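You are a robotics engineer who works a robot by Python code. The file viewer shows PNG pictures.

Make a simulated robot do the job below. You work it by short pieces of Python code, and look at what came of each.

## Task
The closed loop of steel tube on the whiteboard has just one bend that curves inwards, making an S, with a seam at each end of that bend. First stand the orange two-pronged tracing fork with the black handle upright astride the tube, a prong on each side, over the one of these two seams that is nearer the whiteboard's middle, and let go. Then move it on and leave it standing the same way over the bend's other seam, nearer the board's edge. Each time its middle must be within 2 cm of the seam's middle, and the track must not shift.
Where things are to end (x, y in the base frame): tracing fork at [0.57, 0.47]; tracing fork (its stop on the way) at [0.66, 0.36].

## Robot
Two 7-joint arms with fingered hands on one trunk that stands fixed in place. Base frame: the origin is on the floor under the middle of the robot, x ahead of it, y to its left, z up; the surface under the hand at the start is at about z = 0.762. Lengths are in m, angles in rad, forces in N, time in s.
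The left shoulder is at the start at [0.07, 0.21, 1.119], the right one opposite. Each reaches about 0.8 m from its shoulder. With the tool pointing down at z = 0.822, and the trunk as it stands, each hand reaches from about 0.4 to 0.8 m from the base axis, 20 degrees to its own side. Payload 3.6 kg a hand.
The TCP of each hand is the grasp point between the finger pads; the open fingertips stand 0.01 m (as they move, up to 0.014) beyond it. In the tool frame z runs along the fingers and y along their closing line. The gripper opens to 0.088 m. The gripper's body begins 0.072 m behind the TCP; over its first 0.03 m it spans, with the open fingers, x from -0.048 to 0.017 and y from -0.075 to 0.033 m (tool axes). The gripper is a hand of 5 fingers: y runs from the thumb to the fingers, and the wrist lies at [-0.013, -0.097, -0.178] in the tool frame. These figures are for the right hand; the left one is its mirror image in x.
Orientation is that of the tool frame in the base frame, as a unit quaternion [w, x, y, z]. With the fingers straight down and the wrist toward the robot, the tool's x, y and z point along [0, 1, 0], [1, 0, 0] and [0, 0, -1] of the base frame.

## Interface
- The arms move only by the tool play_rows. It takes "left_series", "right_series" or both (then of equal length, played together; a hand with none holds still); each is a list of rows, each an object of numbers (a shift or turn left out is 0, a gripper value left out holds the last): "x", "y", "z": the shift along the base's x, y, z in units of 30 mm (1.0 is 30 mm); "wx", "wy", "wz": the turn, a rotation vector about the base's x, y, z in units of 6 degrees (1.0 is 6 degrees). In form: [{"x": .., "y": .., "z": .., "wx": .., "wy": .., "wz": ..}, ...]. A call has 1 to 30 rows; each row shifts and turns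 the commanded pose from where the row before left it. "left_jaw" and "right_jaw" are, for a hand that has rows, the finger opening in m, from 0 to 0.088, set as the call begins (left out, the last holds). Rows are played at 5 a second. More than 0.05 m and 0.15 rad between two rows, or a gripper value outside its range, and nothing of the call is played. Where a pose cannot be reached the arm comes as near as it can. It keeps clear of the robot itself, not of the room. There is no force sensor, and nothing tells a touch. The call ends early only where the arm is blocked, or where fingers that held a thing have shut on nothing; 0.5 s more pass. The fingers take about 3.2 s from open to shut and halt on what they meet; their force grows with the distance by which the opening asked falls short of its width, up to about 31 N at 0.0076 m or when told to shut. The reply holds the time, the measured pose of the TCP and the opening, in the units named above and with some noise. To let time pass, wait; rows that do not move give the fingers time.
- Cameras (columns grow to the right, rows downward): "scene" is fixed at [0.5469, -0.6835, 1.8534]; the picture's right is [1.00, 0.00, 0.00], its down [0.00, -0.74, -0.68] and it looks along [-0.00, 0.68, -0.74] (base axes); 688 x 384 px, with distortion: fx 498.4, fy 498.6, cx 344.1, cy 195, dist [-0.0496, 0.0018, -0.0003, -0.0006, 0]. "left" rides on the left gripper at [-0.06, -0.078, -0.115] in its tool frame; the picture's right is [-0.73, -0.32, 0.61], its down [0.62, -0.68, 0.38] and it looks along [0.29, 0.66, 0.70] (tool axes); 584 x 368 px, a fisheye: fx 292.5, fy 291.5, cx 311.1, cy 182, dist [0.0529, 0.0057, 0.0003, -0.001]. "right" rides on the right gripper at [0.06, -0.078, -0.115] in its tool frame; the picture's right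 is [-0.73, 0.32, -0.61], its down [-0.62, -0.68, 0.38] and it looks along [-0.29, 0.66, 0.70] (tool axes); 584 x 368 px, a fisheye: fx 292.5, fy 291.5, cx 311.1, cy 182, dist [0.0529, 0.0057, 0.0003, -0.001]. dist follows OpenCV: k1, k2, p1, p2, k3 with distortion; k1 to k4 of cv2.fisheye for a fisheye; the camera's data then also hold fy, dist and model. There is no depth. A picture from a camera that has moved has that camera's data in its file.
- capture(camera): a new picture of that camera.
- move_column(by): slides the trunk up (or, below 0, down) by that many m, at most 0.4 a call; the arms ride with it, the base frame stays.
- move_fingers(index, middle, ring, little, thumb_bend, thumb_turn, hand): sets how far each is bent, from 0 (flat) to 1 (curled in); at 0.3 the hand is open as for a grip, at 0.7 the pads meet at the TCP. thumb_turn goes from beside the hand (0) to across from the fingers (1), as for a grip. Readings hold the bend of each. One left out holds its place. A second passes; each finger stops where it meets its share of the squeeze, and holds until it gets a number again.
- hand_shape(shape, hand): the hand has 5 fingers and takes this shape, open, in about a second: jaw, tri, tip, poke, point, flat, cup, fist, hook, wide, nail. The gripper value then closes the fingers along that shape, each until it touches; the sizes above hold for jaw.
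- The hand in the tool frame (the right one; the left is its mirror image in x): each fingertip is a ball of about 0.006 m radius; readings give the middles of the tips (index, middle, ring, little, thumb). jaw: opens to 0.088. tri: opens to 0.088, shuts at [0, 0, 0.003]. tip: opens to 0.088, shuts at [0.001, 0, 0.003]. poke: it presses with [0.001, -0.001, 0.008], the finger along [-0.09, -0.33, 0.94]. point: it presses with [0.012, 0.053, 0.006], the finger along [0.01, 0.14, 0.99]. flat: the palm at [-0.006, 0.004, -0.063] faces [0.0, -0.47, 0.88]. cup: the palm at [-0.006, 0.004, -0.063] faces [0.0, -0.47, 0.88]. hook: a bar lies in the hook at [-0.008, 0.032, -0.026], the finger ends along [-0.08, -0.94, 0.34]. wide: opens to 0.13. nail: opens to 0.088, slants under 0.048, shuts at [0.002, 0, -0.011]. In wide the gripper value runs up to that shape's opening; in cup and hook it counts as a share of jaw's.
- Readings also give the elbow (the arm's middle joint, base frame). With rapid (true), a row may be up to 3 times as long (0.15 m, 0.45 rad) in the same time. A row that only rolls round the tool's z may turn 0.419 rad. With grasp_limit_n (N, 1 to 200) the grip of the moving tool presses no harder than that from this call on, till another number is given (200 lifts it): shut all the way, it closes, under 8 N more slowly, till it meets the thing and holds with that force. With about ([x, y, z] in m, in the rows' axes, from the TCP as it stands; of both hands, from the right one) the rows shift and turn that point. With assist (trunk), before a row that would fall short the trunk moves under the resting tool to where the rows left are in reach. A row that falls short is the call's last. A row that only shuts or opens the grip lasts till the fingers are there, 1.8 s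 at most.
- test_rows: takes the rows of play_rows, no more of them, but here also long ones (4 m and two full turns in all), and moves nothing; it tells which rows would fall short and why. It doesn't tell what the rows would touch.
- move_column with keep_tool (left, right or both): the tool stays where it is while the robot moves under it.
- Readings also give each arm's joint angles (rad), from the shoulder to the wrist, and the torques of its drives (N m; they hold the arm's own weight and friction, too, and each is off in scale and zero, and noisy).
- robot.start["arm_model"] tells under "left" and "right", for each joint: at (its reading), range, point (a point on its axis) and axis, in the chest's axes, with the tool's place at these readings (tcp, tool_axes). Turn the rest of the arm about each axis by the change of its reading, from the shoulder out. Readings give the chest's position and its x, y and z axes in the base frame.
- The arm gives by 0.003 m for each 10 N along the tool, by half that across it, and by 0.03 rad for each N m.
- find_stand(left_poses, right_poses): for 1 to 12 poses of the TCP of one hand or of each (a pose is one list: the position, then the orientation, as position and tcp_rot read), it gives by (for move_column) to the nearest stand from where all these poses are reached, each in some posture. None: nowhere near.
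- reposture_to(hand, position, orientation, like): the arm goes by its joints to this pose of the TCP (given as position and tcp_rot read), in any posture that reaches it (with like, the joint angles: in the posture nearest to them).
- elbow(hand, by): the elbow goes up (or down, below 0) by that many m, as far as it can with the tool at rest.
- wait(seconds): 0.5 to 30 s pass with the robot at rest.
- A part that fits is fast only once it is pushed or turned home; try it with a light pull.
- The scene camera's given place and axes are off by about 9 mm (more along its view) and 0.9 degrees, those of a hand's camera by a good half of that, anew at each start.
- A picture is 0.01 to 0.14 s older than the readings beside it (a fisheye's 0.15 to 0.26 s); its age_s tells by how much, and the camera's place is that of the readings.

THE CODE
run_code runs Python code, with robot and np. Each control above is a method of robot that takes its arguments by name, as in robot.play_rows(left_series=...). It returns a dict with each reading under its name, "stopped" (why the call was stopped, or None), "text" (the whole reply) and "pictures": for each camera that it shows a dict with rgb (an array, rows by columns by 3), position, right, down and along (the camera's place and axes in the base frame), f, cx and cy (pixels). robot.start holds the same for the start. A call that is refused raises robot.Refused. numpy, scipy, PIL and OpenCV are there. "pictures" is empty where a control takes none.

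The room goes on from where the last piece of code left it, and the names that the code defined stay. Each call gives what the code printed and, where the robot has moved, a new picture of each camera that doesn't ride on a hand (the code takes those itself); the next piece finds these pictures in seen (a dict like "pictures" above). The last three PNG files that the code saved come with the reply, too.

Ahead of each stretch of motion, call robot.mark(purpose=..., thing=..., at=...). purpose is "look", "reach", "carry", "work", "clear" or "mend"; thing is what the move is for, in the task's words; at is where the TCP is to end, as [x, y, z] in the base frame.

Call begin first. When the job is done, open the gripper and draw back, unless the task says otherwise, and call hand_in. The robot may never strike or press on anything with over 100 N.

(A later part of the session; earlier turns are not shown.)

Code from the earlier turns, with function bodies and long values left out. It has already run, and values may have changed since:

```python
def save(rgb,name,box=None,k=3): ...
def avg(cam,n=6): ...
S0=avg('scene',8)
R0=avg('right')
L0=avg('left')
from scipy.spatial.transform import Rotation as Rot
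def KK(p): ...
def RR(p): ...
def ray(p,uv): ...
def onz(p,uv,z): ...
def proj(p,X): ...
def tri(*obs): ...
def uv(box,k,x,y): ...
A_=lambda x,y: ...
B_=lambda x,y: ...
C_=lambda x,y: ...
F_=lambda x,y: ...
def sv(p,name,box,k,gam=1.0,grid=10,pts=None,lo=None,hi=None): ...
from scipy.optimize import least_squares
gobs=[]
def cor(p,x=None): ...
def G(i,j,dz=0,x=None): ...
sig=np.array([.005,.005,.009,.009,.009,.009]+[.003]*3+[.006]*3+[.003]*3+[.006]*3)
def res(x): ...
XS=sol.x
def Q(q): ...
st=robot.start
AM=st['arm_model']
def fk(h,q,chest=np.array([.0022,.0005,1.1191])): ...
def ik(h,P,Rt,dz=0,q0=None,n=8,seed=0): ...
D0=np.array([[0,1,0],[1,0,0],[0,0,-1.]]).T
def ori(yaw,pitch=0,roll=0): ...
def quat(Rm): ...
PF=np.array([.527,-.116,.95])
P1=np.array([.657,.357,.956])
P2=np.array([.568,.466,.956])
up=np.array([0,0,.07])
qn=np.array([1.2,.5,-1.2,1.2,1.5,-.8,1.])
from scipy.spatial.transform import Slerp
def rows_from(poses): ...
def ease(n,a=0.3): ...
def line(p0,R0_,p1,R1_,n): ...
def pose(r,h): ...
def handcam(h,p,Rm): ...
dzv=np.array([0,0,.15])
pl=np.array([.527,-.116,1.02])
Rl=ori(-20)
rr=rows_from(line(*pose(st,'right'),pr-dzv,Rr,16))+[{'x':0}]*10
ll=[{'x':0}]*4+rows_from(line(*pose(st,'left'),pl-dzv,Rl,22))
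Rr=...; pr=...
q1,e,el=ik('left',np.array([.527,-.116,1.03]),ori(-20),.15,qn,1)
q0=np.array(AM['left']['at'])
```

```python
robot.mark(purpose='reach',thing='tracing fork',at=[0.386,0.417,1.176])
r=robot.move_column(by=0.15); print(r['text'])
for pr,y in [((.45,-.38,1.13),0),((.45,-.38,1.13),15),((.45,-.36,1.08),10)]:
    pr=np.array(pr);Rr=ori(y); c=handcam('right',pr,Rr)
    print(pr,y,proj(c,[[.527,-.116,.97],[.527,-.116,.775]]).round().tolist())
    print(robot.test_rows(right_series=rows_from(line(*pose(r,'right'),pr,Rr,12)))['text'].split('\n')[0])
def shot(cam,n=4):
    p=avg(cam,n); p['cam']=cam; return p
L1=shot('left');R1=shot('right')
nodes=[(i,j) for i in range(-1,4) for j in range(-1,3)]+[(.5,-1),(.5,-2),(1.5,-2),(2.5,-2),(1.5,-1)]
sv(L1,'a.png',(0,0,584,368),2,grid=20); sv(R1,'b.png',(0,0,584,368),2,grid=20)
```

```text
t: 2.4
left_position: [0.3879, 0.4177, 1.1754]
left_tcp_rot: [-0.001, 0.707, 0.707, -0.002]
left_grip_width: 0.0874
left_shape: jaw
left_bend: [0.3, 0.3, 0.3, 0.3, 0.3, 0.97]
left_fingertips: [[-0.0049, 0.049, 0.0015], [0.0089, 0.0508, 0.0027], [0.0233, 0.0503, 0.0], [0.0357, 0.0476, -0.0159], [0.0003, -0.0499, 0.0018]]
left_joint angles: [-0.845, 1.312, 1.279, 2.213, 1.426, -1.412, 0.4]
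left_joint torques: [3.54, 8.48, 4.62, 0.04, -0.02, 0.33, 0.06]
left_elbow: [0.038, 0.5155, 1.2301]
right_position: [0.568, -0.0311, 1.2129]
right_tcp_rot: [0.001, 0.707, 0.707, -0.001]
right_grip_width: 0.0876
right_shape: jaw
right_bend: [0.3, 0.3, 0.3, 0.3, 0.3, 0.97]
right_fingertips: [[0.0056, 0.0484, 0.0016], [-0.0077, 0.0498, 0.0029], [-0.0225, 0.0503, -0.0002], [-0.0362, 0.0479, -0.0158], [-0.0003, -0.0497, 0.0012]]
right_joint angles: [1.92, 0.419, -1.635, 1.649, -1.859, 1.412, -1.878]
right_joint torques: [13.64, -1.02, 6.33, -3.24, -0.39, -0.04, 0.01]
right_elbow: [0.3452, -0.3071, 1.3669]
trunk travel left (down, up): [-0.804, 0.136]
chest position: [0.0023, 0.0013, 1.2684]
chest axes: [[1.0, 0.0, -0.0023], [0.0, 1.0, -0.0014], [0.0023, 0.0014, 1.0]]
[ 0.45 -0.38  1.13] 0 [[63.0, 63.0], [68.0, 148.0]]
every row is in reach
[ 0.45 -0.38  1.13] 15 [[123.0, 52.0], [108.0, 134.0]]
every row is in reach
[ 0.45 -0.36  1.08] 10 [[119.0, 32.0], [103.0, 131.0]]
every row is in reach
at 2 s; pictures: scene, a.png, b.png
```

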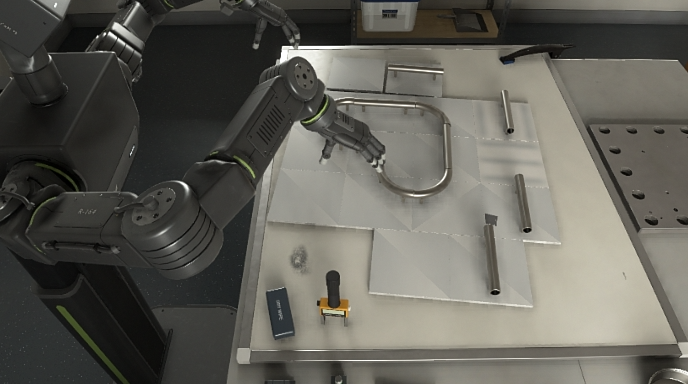

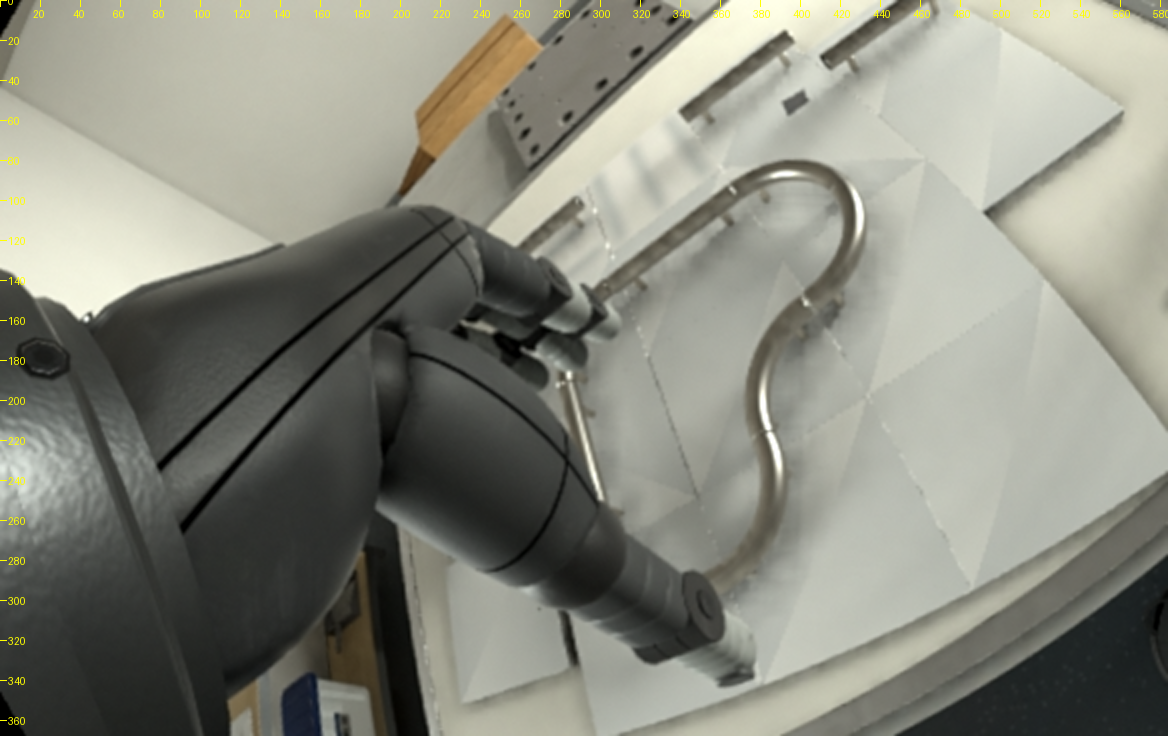

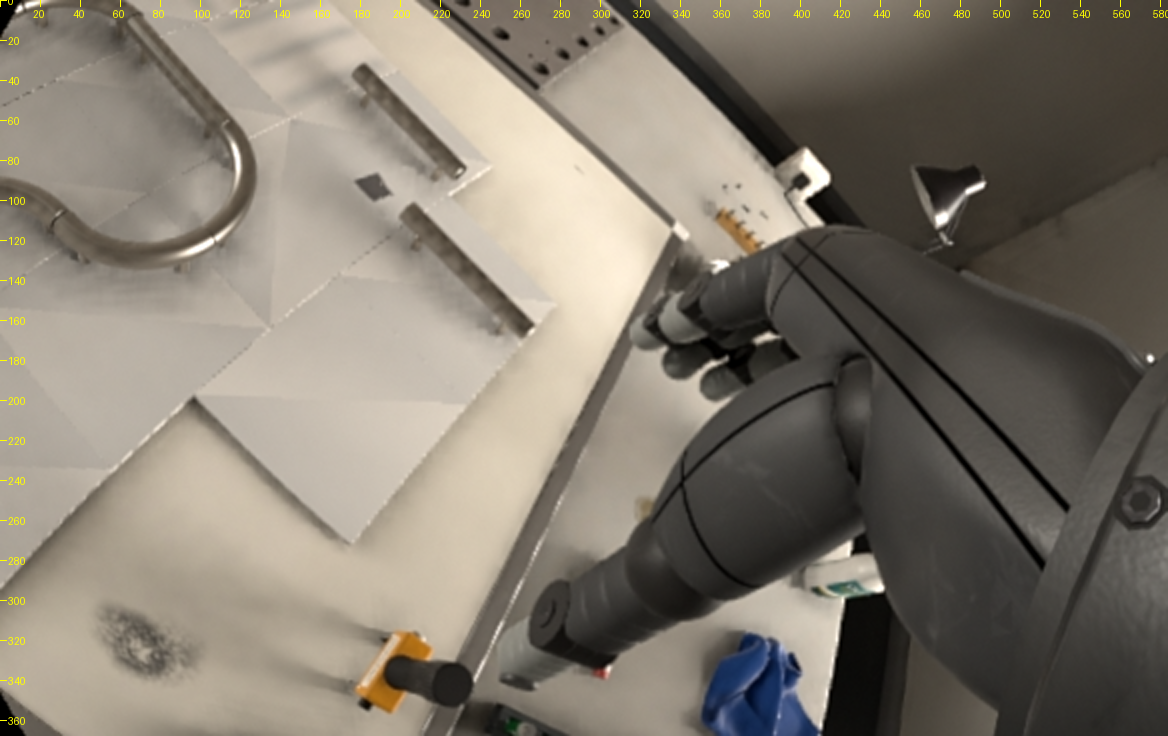

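```python
S1=shot('scene')
pr=np.array([.45,-.38,1.11])
rows=rows_from(line(*pose(r,'right'),pr,ori(15),12))
t=robot.test_rows(right_series=rows)['text'];print(t)
assert 'every row' in t
robot.mark(purpose='clear',thing='tracing fork',at=pr.tolist())
r=robot.play_rows(right_series=rows); print(r['text'])
R2=shot('right');S2=shot('scene')
sv(R2,'a.png',(0,0,584,368),2,grid=20); sv(R2,'b.png',(70,20,170,150),8); sv(R1,'c.png',(160,300,260,368),10)
```

```text
every row is in reach
right fingertips at the last pose, as now bent (base frame): [[0.495, -0.363, 1.11], [0.499, -0.376, 1.109], [0.503, -0.39, 1.112], [0.504, -0.403, 1.128], [0.4, -0.393, 1.111]]
t: 6.1
left_position: [0.3861, 0.4163, 1.1767]
left_tcp_rot: [-0.001, 0.707, 0.707, 0.0]
left_grip_width: 0.0874
left_shape: jaw
left_bend: [0.3, 0.3, 0.3, 0.3, 0.3, 0.97]
left_fingertips: [[-0.0049, 0.049, 0.0015], [0.0089, 0.0508, 0.0027], [0.0233, 0.0503, 0.0], [0.0357, 0.0476, -0.0159], [0.0003, -0.0499, 0.0018]]
left_joint angles: [-0.845, 1.316, 1.279, 2.211, 1.426, -1.412, 0.401]
left_joint torques: [2.9, 8.15, 4.26, -0.02, -0.11, 0.39, 0.05]
left_elbow: [0.0368, 0.5136, 1.2328]
right_position: [0.4492, -0.3801, 1.1126]
right_tcp_rot: [-0.002, 0.609, 0.793, 0.002]
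right_grip_width: 0.0876
right_shape: jaw
right_bend: [0.3, 0.3, 0.3, 0.3, 0.3, 0.97]
right_fingertips: [[0.0056, 0.0484, 0.0016], [-0.0077, 0.0498, 0.0029], [-0.0225, 0.0503, -0.0002], [-0.0362, 0.0479, -0.0158], [-0.0003, -0.0497, 0.0012]]
right_joint angles: [1.977, 1.628, -1.892, 2.072, -1.679, 1.019, -2.922]
right_joint torques: [5.56, -4.78, 6.53, -1.03, -0.07, -0.42, 0.0]
right_elbow: [0.083, -0.5191, 1.2625]
right joints allow a turn about the tool's z of: [0.698, 0.0]
trunk travel left (down, up): [-0.804, 0.136]
chest position: [0.0016, -0.0003, 1.269]
chest axes: [[1.0, 0.0, -0.0012], [0.0, 1.0, 0.0], [0.0012, 0.0, 1.0]]
at 6 s; pictures: scene, a.png, b.png, c.png
```

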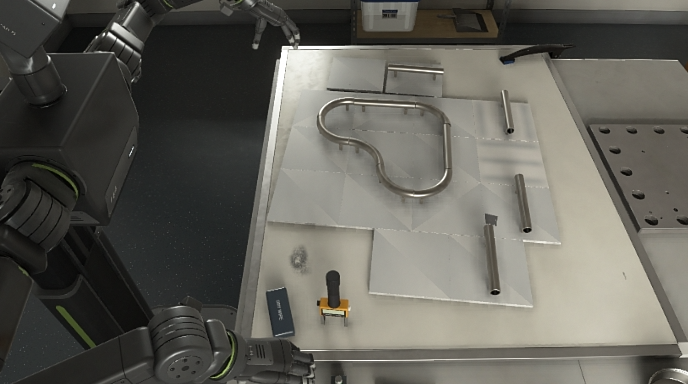

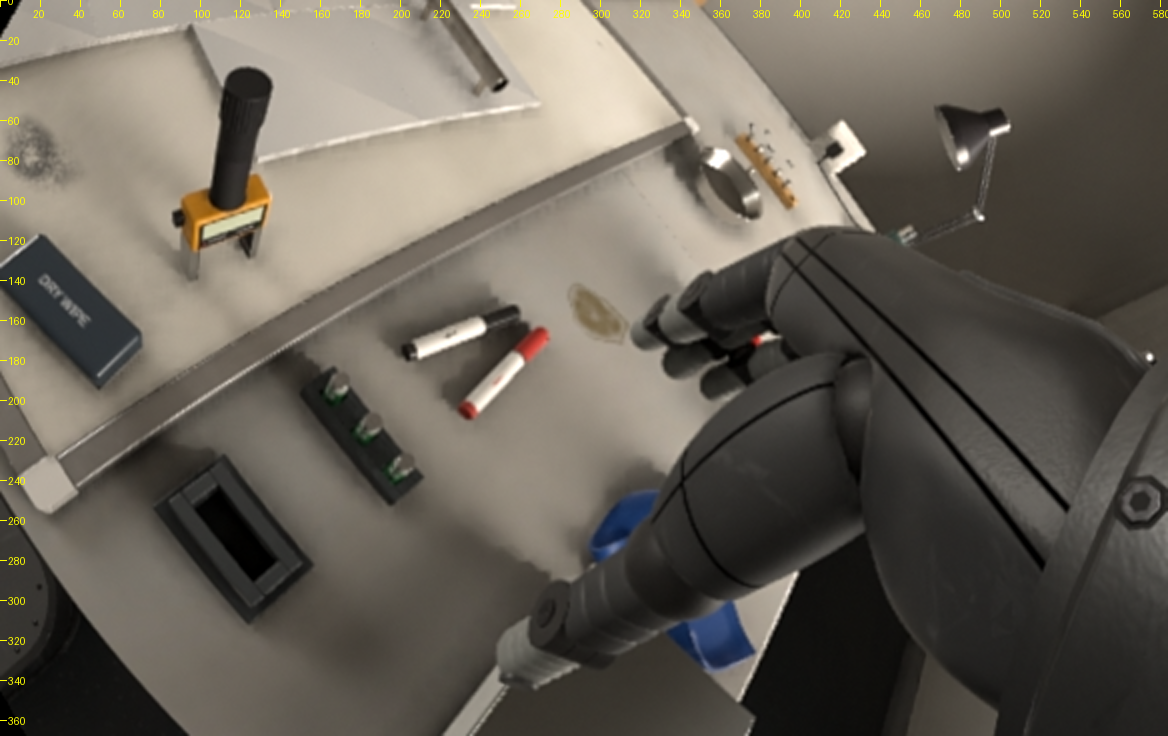

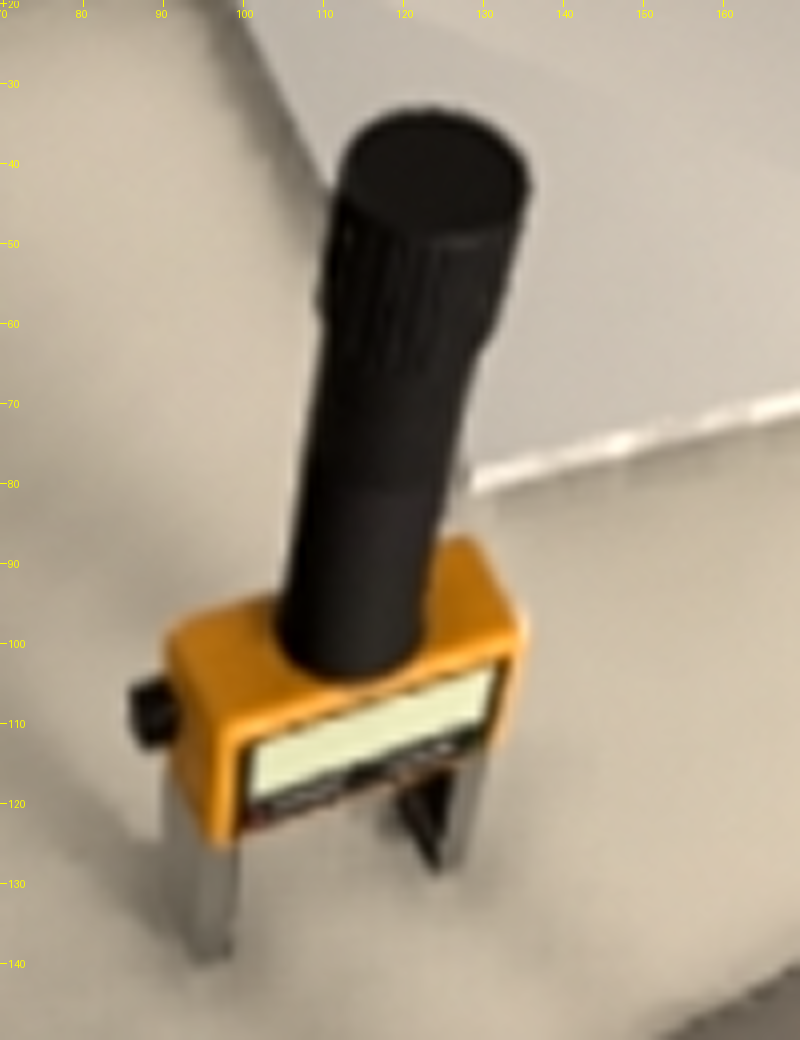

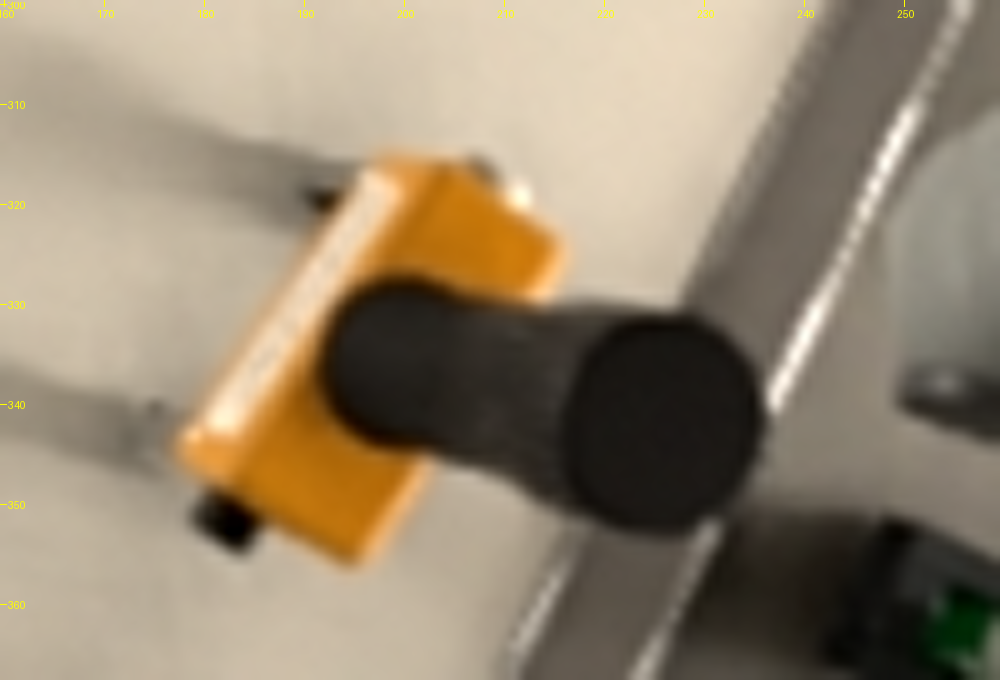

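```python
for k,v in {(0,0):(868,397),(1,0):(785,261),(1,-1):(924,158),(.5,-1):(985,211),(0,-1):(1043,283),(-1,0):(973,586),(0,1):(696,495),(-1,1):(763,683),(.5,-2):(1122,111),(1.5,-2):(1002,27)}.items(): gobs.append((L1,k,F_(*v)))
for k,v in {(1,0):(147,193),(2,0):(290,119),(1,-1):(271,326),(.5,-1):(194,395),(0,-1):(113,469),(.5,-2):(352,543),(1.5,-2):(468,405),(2.5,-2):(556,304),(3,-1):(490,165)}.items(): gobs.append((R1,k,F_(*v)))
gobs+=[(R2,(.5,-1),F_(191,24)),(R2,(.5,-2),(128.5,79.3)),(R2,(2.5,-2),F_(539,102))]
# fork params: fx,fy,zb,yaw,a,b,h1,h0,H,a1,a2,b2
def floc(key,f):
    a,b,h1,h0,H,a1,a2,b2=f[4:12]
    if key=='top': return np.array([0,0,H])
    t,sx,sy=key
    return np.array({'t':[sx*a,sy*b,h1],'b':[sx*a,sy*b,h0],'i':[sx*a1,sy*b2,0],'o':[sx*a2,sy*b2,0]}[t])
def Rz(a): return Rot.from_euler('z',a).as_matrix()
def fpt(key,f): return f[:3]+Rz(f[3])@floc(key,f)
fobs=[]
for k,v in {'top':(396,248),('t',1,1):(582,535),('t',-1,1):(250,513),('t',-1,-1):(236,622),('t',1,-1):(580,648),('b',-1,-1):(242,728),('b',1,-1):(578,752),('o',-1,-1):(255,828),('i',-1,-1):(295,833),('i',1,-1):(533,856),('o',1,-1):(574,860)}.items(): fobs.append((S0,k,A_(*v)))
for k,v in {'top':(912,520),('t',1,1):(507,224),('t',-1,1):(290,590),('b',-1,1):(203,545),('b',1,1):(408,218),('i',1,1):(297,255)}.items(): fobs.append((R0,k,C_(*v)))
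for k,v in {'top':(225.8,342),('t',1,1):(204.8,315.6),('t',1,-1):(216.6,323.8),('t',-1,-1):(195.2,356.8),('t',-1,1):(183,349),('b',-1,1):(177,344.5),('b',1,1):(197.5,314.8),('i',1,1):(189.8,319)}.items(): fobs.append((R1,k,v))
for k,v in {'top':(123.7,41),('t',1,1):(128.2,86.3),('t',1,-1):(135.8,97.8),('t',-1,-1):(97.3,110.8),('t',-1,1):(90,98),('b',-1,-1):(96.3,125.8),('b',1,-1):(132.3,112.5),('o',-1,-1):(94,140.5),('i',-1,-1):(98.2,139.2),('i',1,-1):(124,129),('o',1,-1):(127.8,128),('i',1,1):(118.5,119)}.items(): fobs.append((R2,k,v))
F0=np.array([.527,-.116,.774,-.09,.031,.013,.083,.058,.195,.022,.029,.012])
def corv(p,x,views):
    q=cor(p,x)
    for i,v in enumerate(views):
        if v is p:
            e=x[35+6*i:41+6*i]; q['position']=q['position']+e[:3]; q['right'],q['down'],q['along']=(Rot.from_rotvec(e[3:]).as_matrix()@RR(q)).T
    return q
def bundle(views):
    def res(x):
        r=[x[:18]/sig,x[35:]/np.tile([.0008]*3+[.002]*3,len(views))]
        cs={id(p):corv(p,x,views) for p in views+[S0]}
        for p,k,v in gobs: r.append((proj(cs[id(p)],G(*k,x=x))[0]-v)/0.6)
        for p,k,v in fobs: r.append((proj(cs[id(p)],fpt(k,x[23:35]))[0]-v)/(0.4 if k=='top' else 0.7))
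        return np.concatenate(r)
    sol=least_squares(res,np.r_[XS[:23],F0,np.zeros(6*len(views))],x_scale=0.01)
    sd=np.sqrt(np.diag(np.linalg.inv(sol.jac.T@sol.jac)))
    x=sol.x;print(x[:18].reshape(3,6));print('grid',x[18:23],sd[18:23]);print('fork',x[23:35],sd[23:35]);print(x[35:].reshape(-1,6))
    rr=sol.fun[18+6*len(views):].reshape(-1,2); print('rms',rr.std())
    for (p,k,v),e in zip(gobs+fobs,rr):
        if np.linalg.norm(e)>2: print(p['cam'],k,v,e)
    return x
views=[L0,R0,L1,R1,R2]
XS=bundle(views); FK=XS[23:35]; print('seams',G(.5,0),G(0,.5))
def forkwire(P,Rm,f=None,rk=.0145,hk=.028,rh=.0125):
    f=FK if f is None else f; a,b,h1,h0,H,a1,a2,b2=f[4:12]; W=[]
    def box(x0,x1,b,z0,z1):
        for z in (z0,z1): W.append([[x0,-b,z],[x1,-b,z],[x1,b,z],[x0,b,z],[x0,-b,z]])
        for x in (x0,x1):
            for y in (-b,b): W.append([[x,y,z0],[x,y,z1]])
    box(-a,a,b,h0,h1);box(a1,a2,b2,0,h0);box(-a2,-a1,b2,0,h0)
    t=np.linspace(0,2*np.pi,25)
    for rr,z in ((rk,H),(rk,H-hk),(rh,h1)): W.append(np.c_[rr*np.cos(t),rr*np.sin(t),z+0*t])
    return [np.array(w)@Rm.T+P for w in W]
W=forkwire(FK[:3],Rz(FK[3]))
sv(R2,'a.png',(70,20,170,150),8,pts=[proj(corv(R2,XS,views),w) for w in W],gam=.7)
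sv(S0,'b.png',(300,255,380,340),12,pts=[proj(cor(S0),w) for w in W],gam=.7)
```

```text
[[ 0.0059 -0.001   0.0152 -0.0147 -0.0005  0.0081]
 [-0.001   0.0018  0.0022 -0.0023 -0.0014 -0.0042]
 [ 0.0036  0.0026 -0.002  -0.0078 -0.0019 -0.001 ]]
grid [ 0.5549  0.364   0.7799 -0.1098  0.1978] [0.0023 0.0024 0.0028 0.0026 0.0007]
fork [ 0.5264 -0.1154  0.7729 -0.0946  0.031   0.012   0.0852  0.0465  0.1962
  0.0239  0.0314  0.0102] [0.002  0.0022 0.0029 0.0074 0.0003 0.0003 0.0014 0.0016 0.0015 0.0005
 0.0007 0.0006]
[[-0.0002 -0.     -0.0003 -0.0003  0.     -0.0013]
 [-0.0001  0.0002 -0.0005 -0.0004  0.0001 -0.0004]
 [ 0.0002  0.0002  0.0002  0.0001 -0.0001  0.0019]
 [-0.0001 -0.0006  0.0005 -0.0015  0.0012  0.0006]
 [-0.0001  0.0002  0.0002  0.0018 -0.0001 -0.0005]]
rms 0.8120860453544252
left (0.5, -1) (492.25, 105.25) [-3.2596  0.9449]
left (0, -1) (521.25, 141.25) [ 0.4303 -3.4752]
left (-1, 0) (486.25, 292.75) [-1.0731  2.253 ]
left (0, 1) (347.75, 247.25) [2.1953 0.9964]
left (1.5, -2) (500.75, 13.25) [-0.411   2.4283]
right (1, -1) (135.25, 162.75) [-1.0585  2.2283]
seams [0.6532 0.3531 0.7799] [0.5658 0.4623 0.7799]
at 6 s; pictures: a.png, b.png
```

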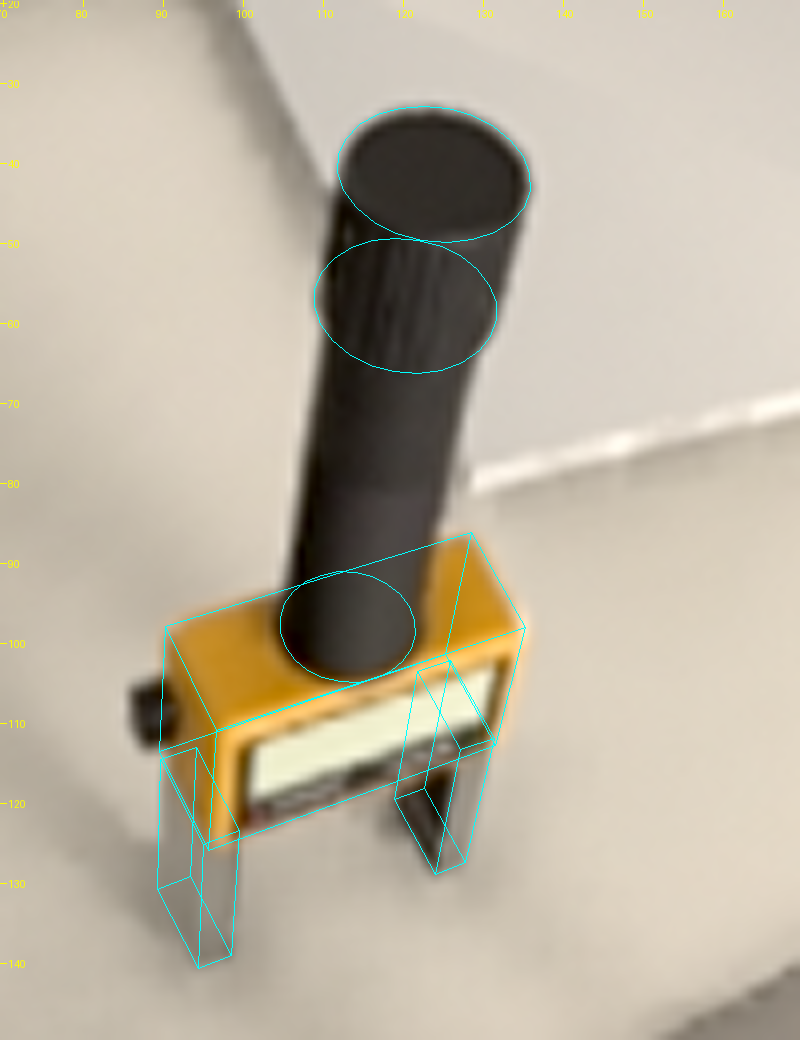

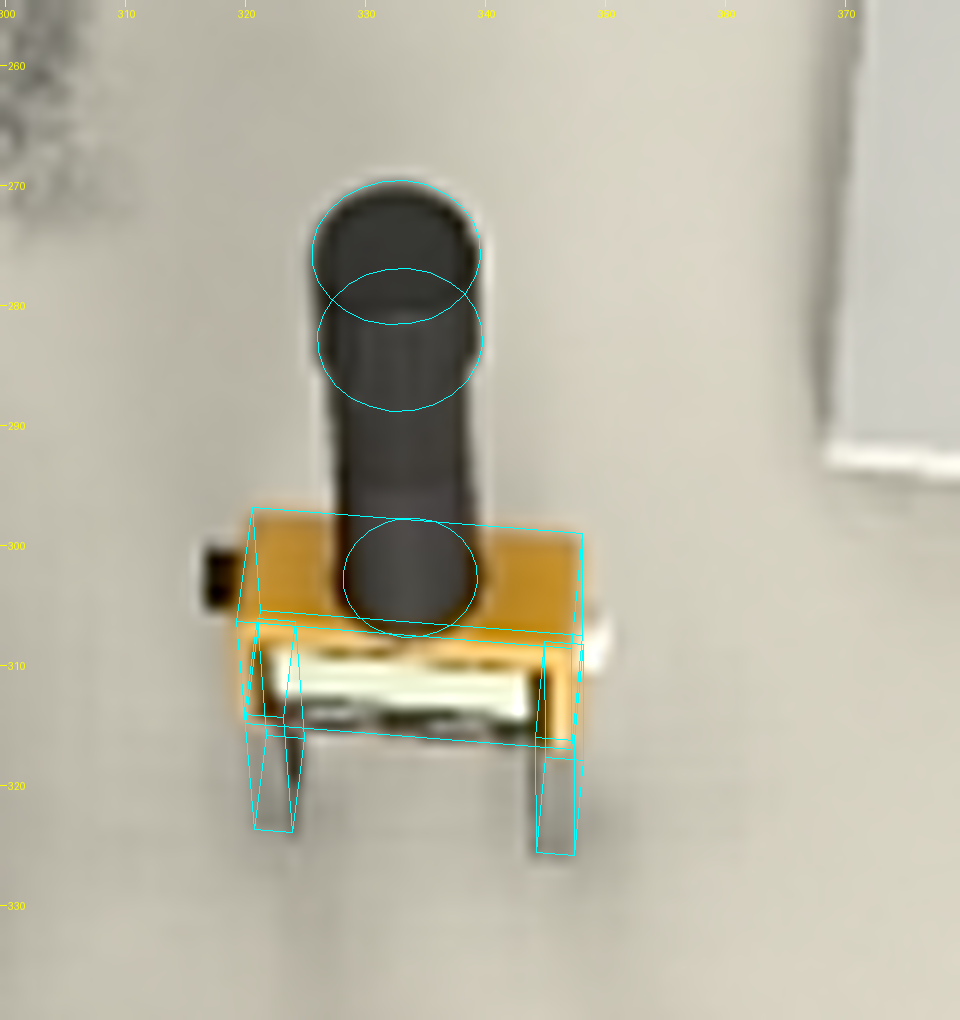

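```python
YG=-20; Rg=ori(YG)
PG=np.array([.5268,-.1145,.956])-Rg@np.array([.0015,0,0])
pre=PG+[0,0,.08]
q1,e,el=ik('left',pre,Rg,.15,qn,1);print(q1,e)
robot.mark(purpose='reach',thing='tracing fork',at=pre.tolist())
r=robot.reposture_to(hand='left',position=pre.tolist(),orientation=quat(Rg),like=q1.tolist()); print(r['text'])
L3=shot('left');R3=shot('right');S3=shot('scene')
sv(L3,'a.png',(0,0,584,368),2,grid=20,pts=[proj(cor(L3),w) for w in W],gam=.8); sv(R3,'b.png',(0,0,584,368),2,grid=20); sv(L3,'c.png',(340,200,470,320),8,gam=.7)
```

```text
[ 1.6931  0.0657 -1.8927  1.5539  1.0373 -1.0414  1.381 ] 0.0008221132174997726
t: 11.2
left_position: [0.5273, -0.116, 1.0357]
left_tcp_rot: [-0.001, 0.819, 0.574, 0.0]
left_grip_width: 0.0875
left_shape: jaw
left_bend: [0.3, 0.3, 0.3, 0.3, 0.3, 0.97]
left_fingertips: [[-0.0049, 0.049, 0.0015], [0.0089, 0.0508, 0.0027], [0.0233, 0.0503, 0.0], [0.0357, 0.0476, -0.0159], [0.0003, -0.0499, 0.0018]]
left_joint angles: [1.648, 0.087, -1.824, 1.569, 0.998, -1.101, 1.349]
left_joint torques: [13.98, 1.44, 5.17, 0.19, -0.31, 0.03, 0.03]
left_elbow: [0.3756, 0.2101, 1.2861]
right_position: [0.4483, -0.3825, 1.1131]
right_tcp_rot: [-0.002, 0.609, 0.793, 0.002]
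right_grip_width: 0.0876
right_shape: jaw
right_bend: [0.3, 0.3, 0.3, 0.3, 0.3, 0.97]
right_fingertips: [[0.0056, 0.0484, 0.0016], [-0.0077, 0.0498, 0.0029], [-0.0225, 0.0503, -0.0002], [-0.0362, 0.0479, -0.0158], [-0.0003, -0.0497, 0.0012]]
right_joint angles: [1.984, 1.634, -1.888, 2.079, -1.677, 1.028, -2.918]
right_joint torques: [4.83, -5.34, 6.23, -1.46, -0.12, -0.49, -0.01]
right_elbow: [0.0815, -0.5174, 1.2653]
trunk travel left (down, up): [-0.804, 0.136]
chest position: [0.0021, -0.0024, 1.2666]
chest axes: [[1.0, 0.0, -0.0025], [0.0, 1.0, 0.0017], [0.0025, -0.0017, 1.0]]
at 11 s; pictures: scene, a.png, b.png, c.png
```

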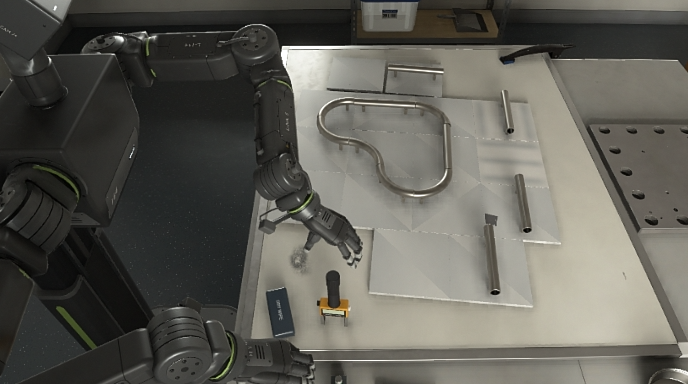

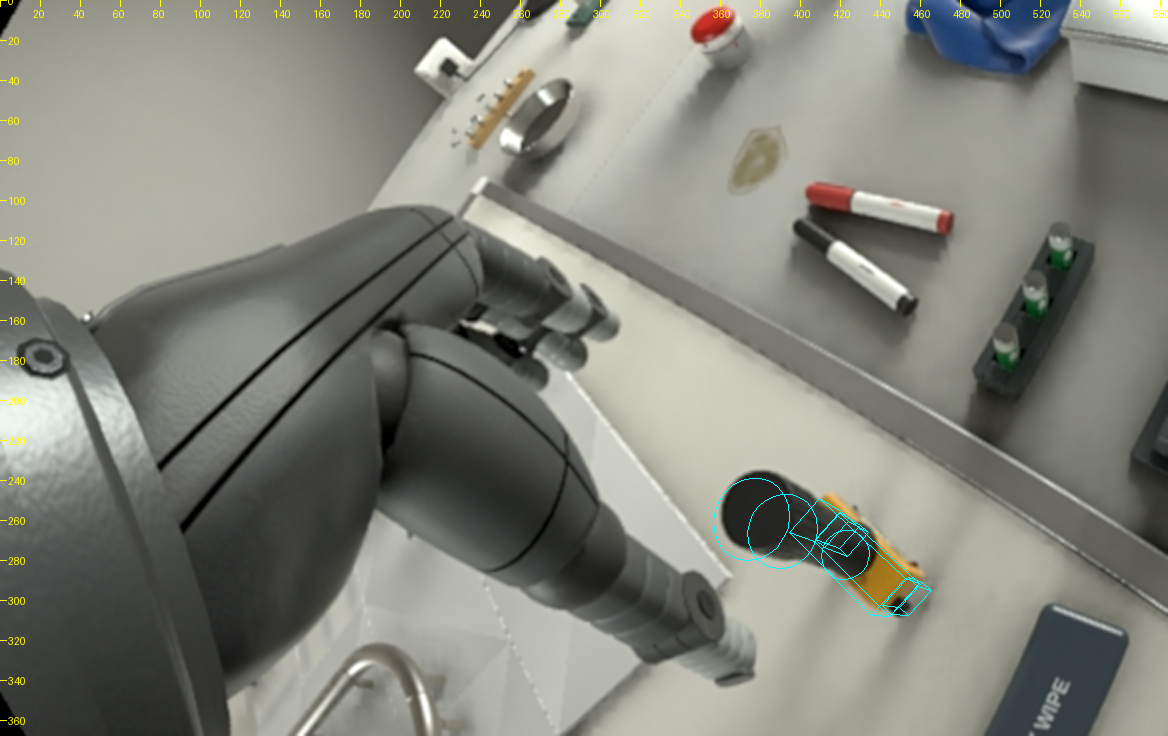

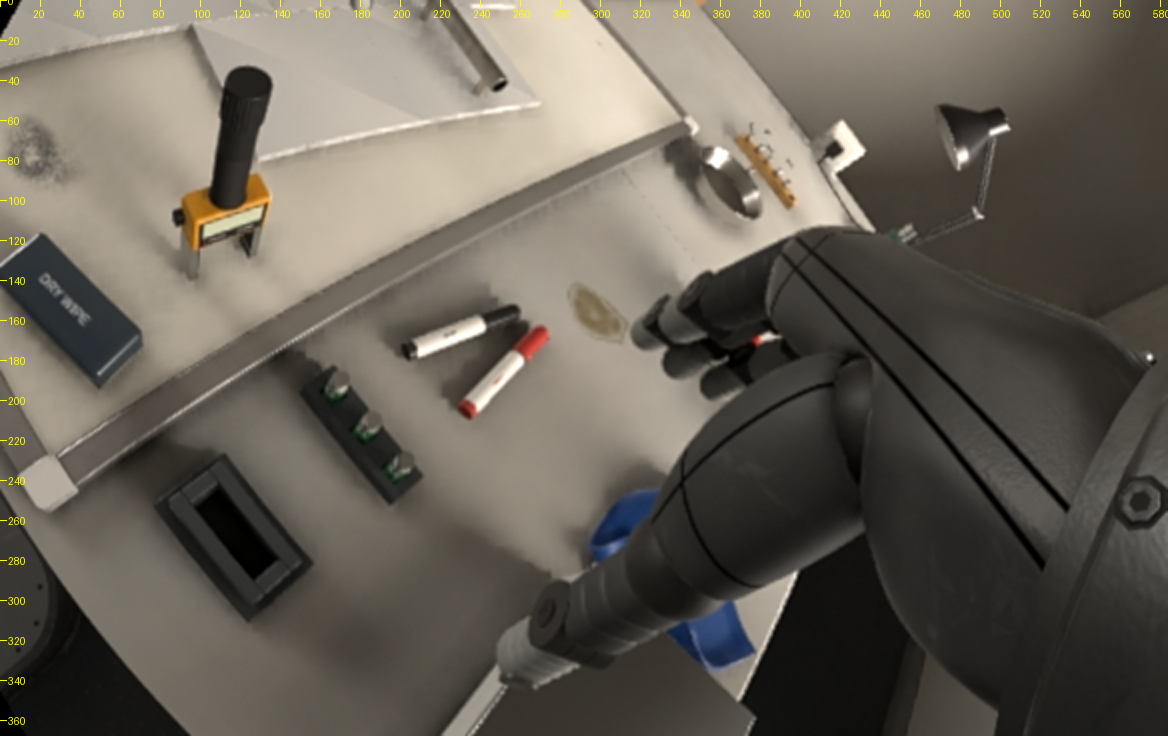

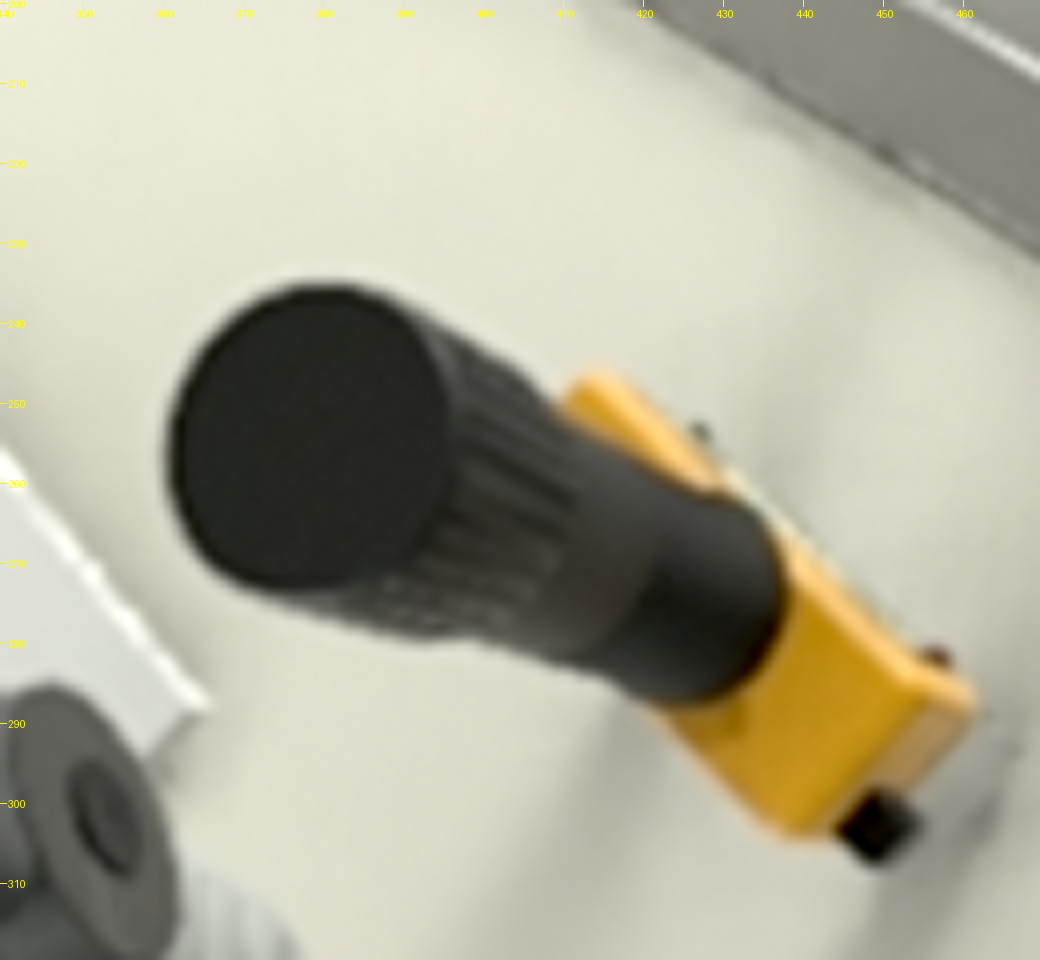

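```python
for k,v in {'top':(378,254.2),('t',1,-1):(414.5,245.3),('t',-1,-1):(455.5,284),('t',-1,1):(437.5,305.5),('b',-1,-1):(462.5,287)}.items(): fobs.append((L3,k,v))
gobs+=[(L3,(.5,-2),(364.5,287.8)),(L3,(1,-1),F_(488,617))]
hobs=[((301.5,163),(322.3,166.5),None,[-.0052,.0488,.0017]),((285.5,177),(340,180.5),None,[.0085,.0502,.0028]),((266,187),(357.5,191.5),None,[.023,.0502,0]),
      ((351,302.3),(273.3,306.5),.11,None),((283.3,230.5),(341,240.5),.078,None),((204,176.7),(417,191.5),.07,None),((235,116.5),(391.5,126),.11,None)]
NL=handcam('left',np.zeros(3),np.eye(3));NR=handcam('right',np.zeros(3),np.eye(3))
MX=np.diag([-1,1,1.])
for k in ('down','along'):
    NL[k]=(NL[k]+MX@NR[k])/2; NR[k]=MX@NL[k]
NL['right']=np.cross(NL['down'],NL['along']);NR['right']=np.cross(NR['down'],NR['along'])
H0=np.array([h[3] if h[3] else (lambda o,d:o+d*h[2])(*ray(NL,h[0])) for h in hobs])
extra=[]
def bundle(views):
    nv=6*len(views)
    def res(x):
        r=[x[:18]/sig,x[35:35+nv]/np.tile([.0006]*3+[.0015]*3,len(views))]
        cs={id(p):corv(p,x,views) for p in views+[S0]}
        for p,k,v in gobs: r.append((proj(cs[id(p)],G(*k,x=x))[0]-v)/0.7)
        for p,k,v in fobs: r.append((proj(cs[id(p)],fpt(k,x[23:35]))[0]-v)/(0.4 if k=='top' else 0.7))
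        l_,r_=cor(NL,x),cor(NR,x)
        for h,X in zip(hobs,x[35+nv:].reshape(-1,3)):
            r.append((proj(l_,X)[0]-h[0])/1.0); r.append((proj(r_,MX@X)[0]-h[1])/1.0)
            r.append((X-h[3])/.0015 if h[3] else [(np.linalg.norm(X-NL['position'])/h[2]-1)/.15])
        for f in extra: r.append(f(x))
        return np.concatenate(r)
    sol=least_squares(res,np.r_[XS[:35],np.zeros(nv),H0.ravel()],x_scale=0.01,loss='soft_l1',f_scale=2)
    sd=np.sqrt(np.diag(np.linalg.inv(sol.jac.T@sol.jac)))
    x=sol.x;print(x[:18].reshape(3,6));print('grid',x[18:23],sd[18:23]);print('fork',x[23:35],sd[23:35]);print(x[35:35+nv].reshape(-1,6))
    n=2*len(gobs+fobs); rr=sol.fun[18+nv:18+nv+n].reshape(-1,2); print('rms',rr.std(),sol.fun[18+nv+n:].round(1))
    for (p,k,v),e in zip(gobs+fobs,rr):
        if np.linalg.norm(e)>2.2: print(p['cam'],k,v,e)
    return x
views=[L0,R0,L1,R1,R2,L3]
XS=bundle(views); FK=XS[23:35]; print('seams',G(.5,0),G(0,.5))
def track(hc=.039):
    t=np.linspace(0,np.pi/2,16); P=[]
    P+=[G(.5*np.cos(a),.5*np.sin(a),hc) for a in t]
    P+=[G(-.5*np.sin(a),1-.5*np.cos(a),hc) for a in np.linspace(0,np.pi,31)[1:]]
    P+=[G(s,1.5,hc) for s in np.linspace(0,1,11)[1:]]
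    P+=[G(1+.5*np.sin(a),1+.5*np.cos(a),hc) for a in t[1:]]
    P+=[G(1.5,1-s,hc) for s in np.linspace(0,1,11)[1:]]
    P+=[G(1+.5*np.cos(a),-.5*np.sin(a),hc) for a in np.linspace(0,np.pi,31)[1:]]
    return np.array(P)
def tubewire(c,hc=.039,rt=.0115):
    P=track(hc);T=np.gradient(P,axis=0);N=np.cross(T,P-c['position']);N/=np.linalg.norm(N,axis=1)[:,None]
    out=[proj(c,P+rt*N),proj(c,P-rt*N)]; t=np.linspace(0,2*np.pi,25)[:,None]; Rg_=Rz(XS[21])
    out.append(proj(c,G(.5,0,hc)+rt*(np.cos(t)*Rg_[:,0]+np.sin(t)*Rg_[:,2])));out.append(proj(c,G(0,.5,hc)+rt*(np.cos(t)*Rg_[:,1]+np.sin(t)*Rg_[:,2])))
    return out
sv(L0,'a.png',(230,20,430,290),4,pts=tubewire(corv(L0,XS,views)))
sv(R0,'b.png',(0,0,160,110),7,pts=tubewire(corv(R0,XS,views)))
sv(S2,'c.png',(305,85,465,215),7,pts=tubewire(cor(S2)))
```

```text
[[ 0.0067 -0.0011  0.0109 -0.0141  0.      0.008 ]
 [-0.0033  0.0049  0.0019 -0.0022 -0.0041 -0.0047]
 [ 0.0028  0.0013 -0.0011 -0.0078 -0.0021 -0.0011]]
grid [ 0.5562  0.368   0.7774 -0.1098  0.1991] [0.0018 0.001  0.002  0.0018 0.0005]
fork [ 0.5277 -0.1145  0.771  -0.0939  0.031   0.0127  0.0853  0.0475  0.1969
  0.024   0.0315  0.0104] [0.0015 0.0006 0.0021 0.0069 0.0002 0.0003 0.0014 0.0016 0.0015 0.0005
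 0.0007 0.0006]
[[ 0.0001 -0.0002 -0.0004 -0.0005  0.0004 -0.0014]
 [-0.0002  0.0003 -0.0001  0.0005 -0.     -0.0003]
 [ 0.0001  0.0001  0.0001 -0.0001 -0.0003  0.0005]
 [-0.0003 -0.0005  0.0007 -0.0009  0.0005  0.0004]
 [ 0.     -0.0002  0.0001  0.0003 -0.0003 -0.0007]
 [ 0.0001  0.0005 -0.0003  0.0009 -0.      0.0013]]
rms 1.7962554183232449 [ 0.4 -0.6  0.5  0.3  0.4 -0.5  0.4 -0.5 -0.5 -0.7  0.1  1.1 -0.5  0.
  0.3  0.2  0.1 -0.3  0.7 -0.1 -0.3  0.8  0.3  0.8 -0.3  0.1 -0.1  0.
 -0.1 -0.1 -0.1  0.1  0.   0.1 -0.  -0.1 -1.3 -0.1 -1.4  0.1  0.2]
left (0.5, -1) (492.25, 105.25) [-2.8934  0.6365]
left (0, -1) (521.25, 141.25) [ 0.283  -3.2474]
left (0.5, -2) (364.5, 287.8) [-2.2406 -1.0154]
left (1, -1) (243.75, 308.25) [16.3452 16.1842]
left ('t', 1, -1) (414.5, 245.3) [-2.6991  0.0586]
seams [0.6552 0.357  0.7774] [0.5672 0.4669 0.7774]
at 11 s; pictures: a.png, b.png, c.png
```

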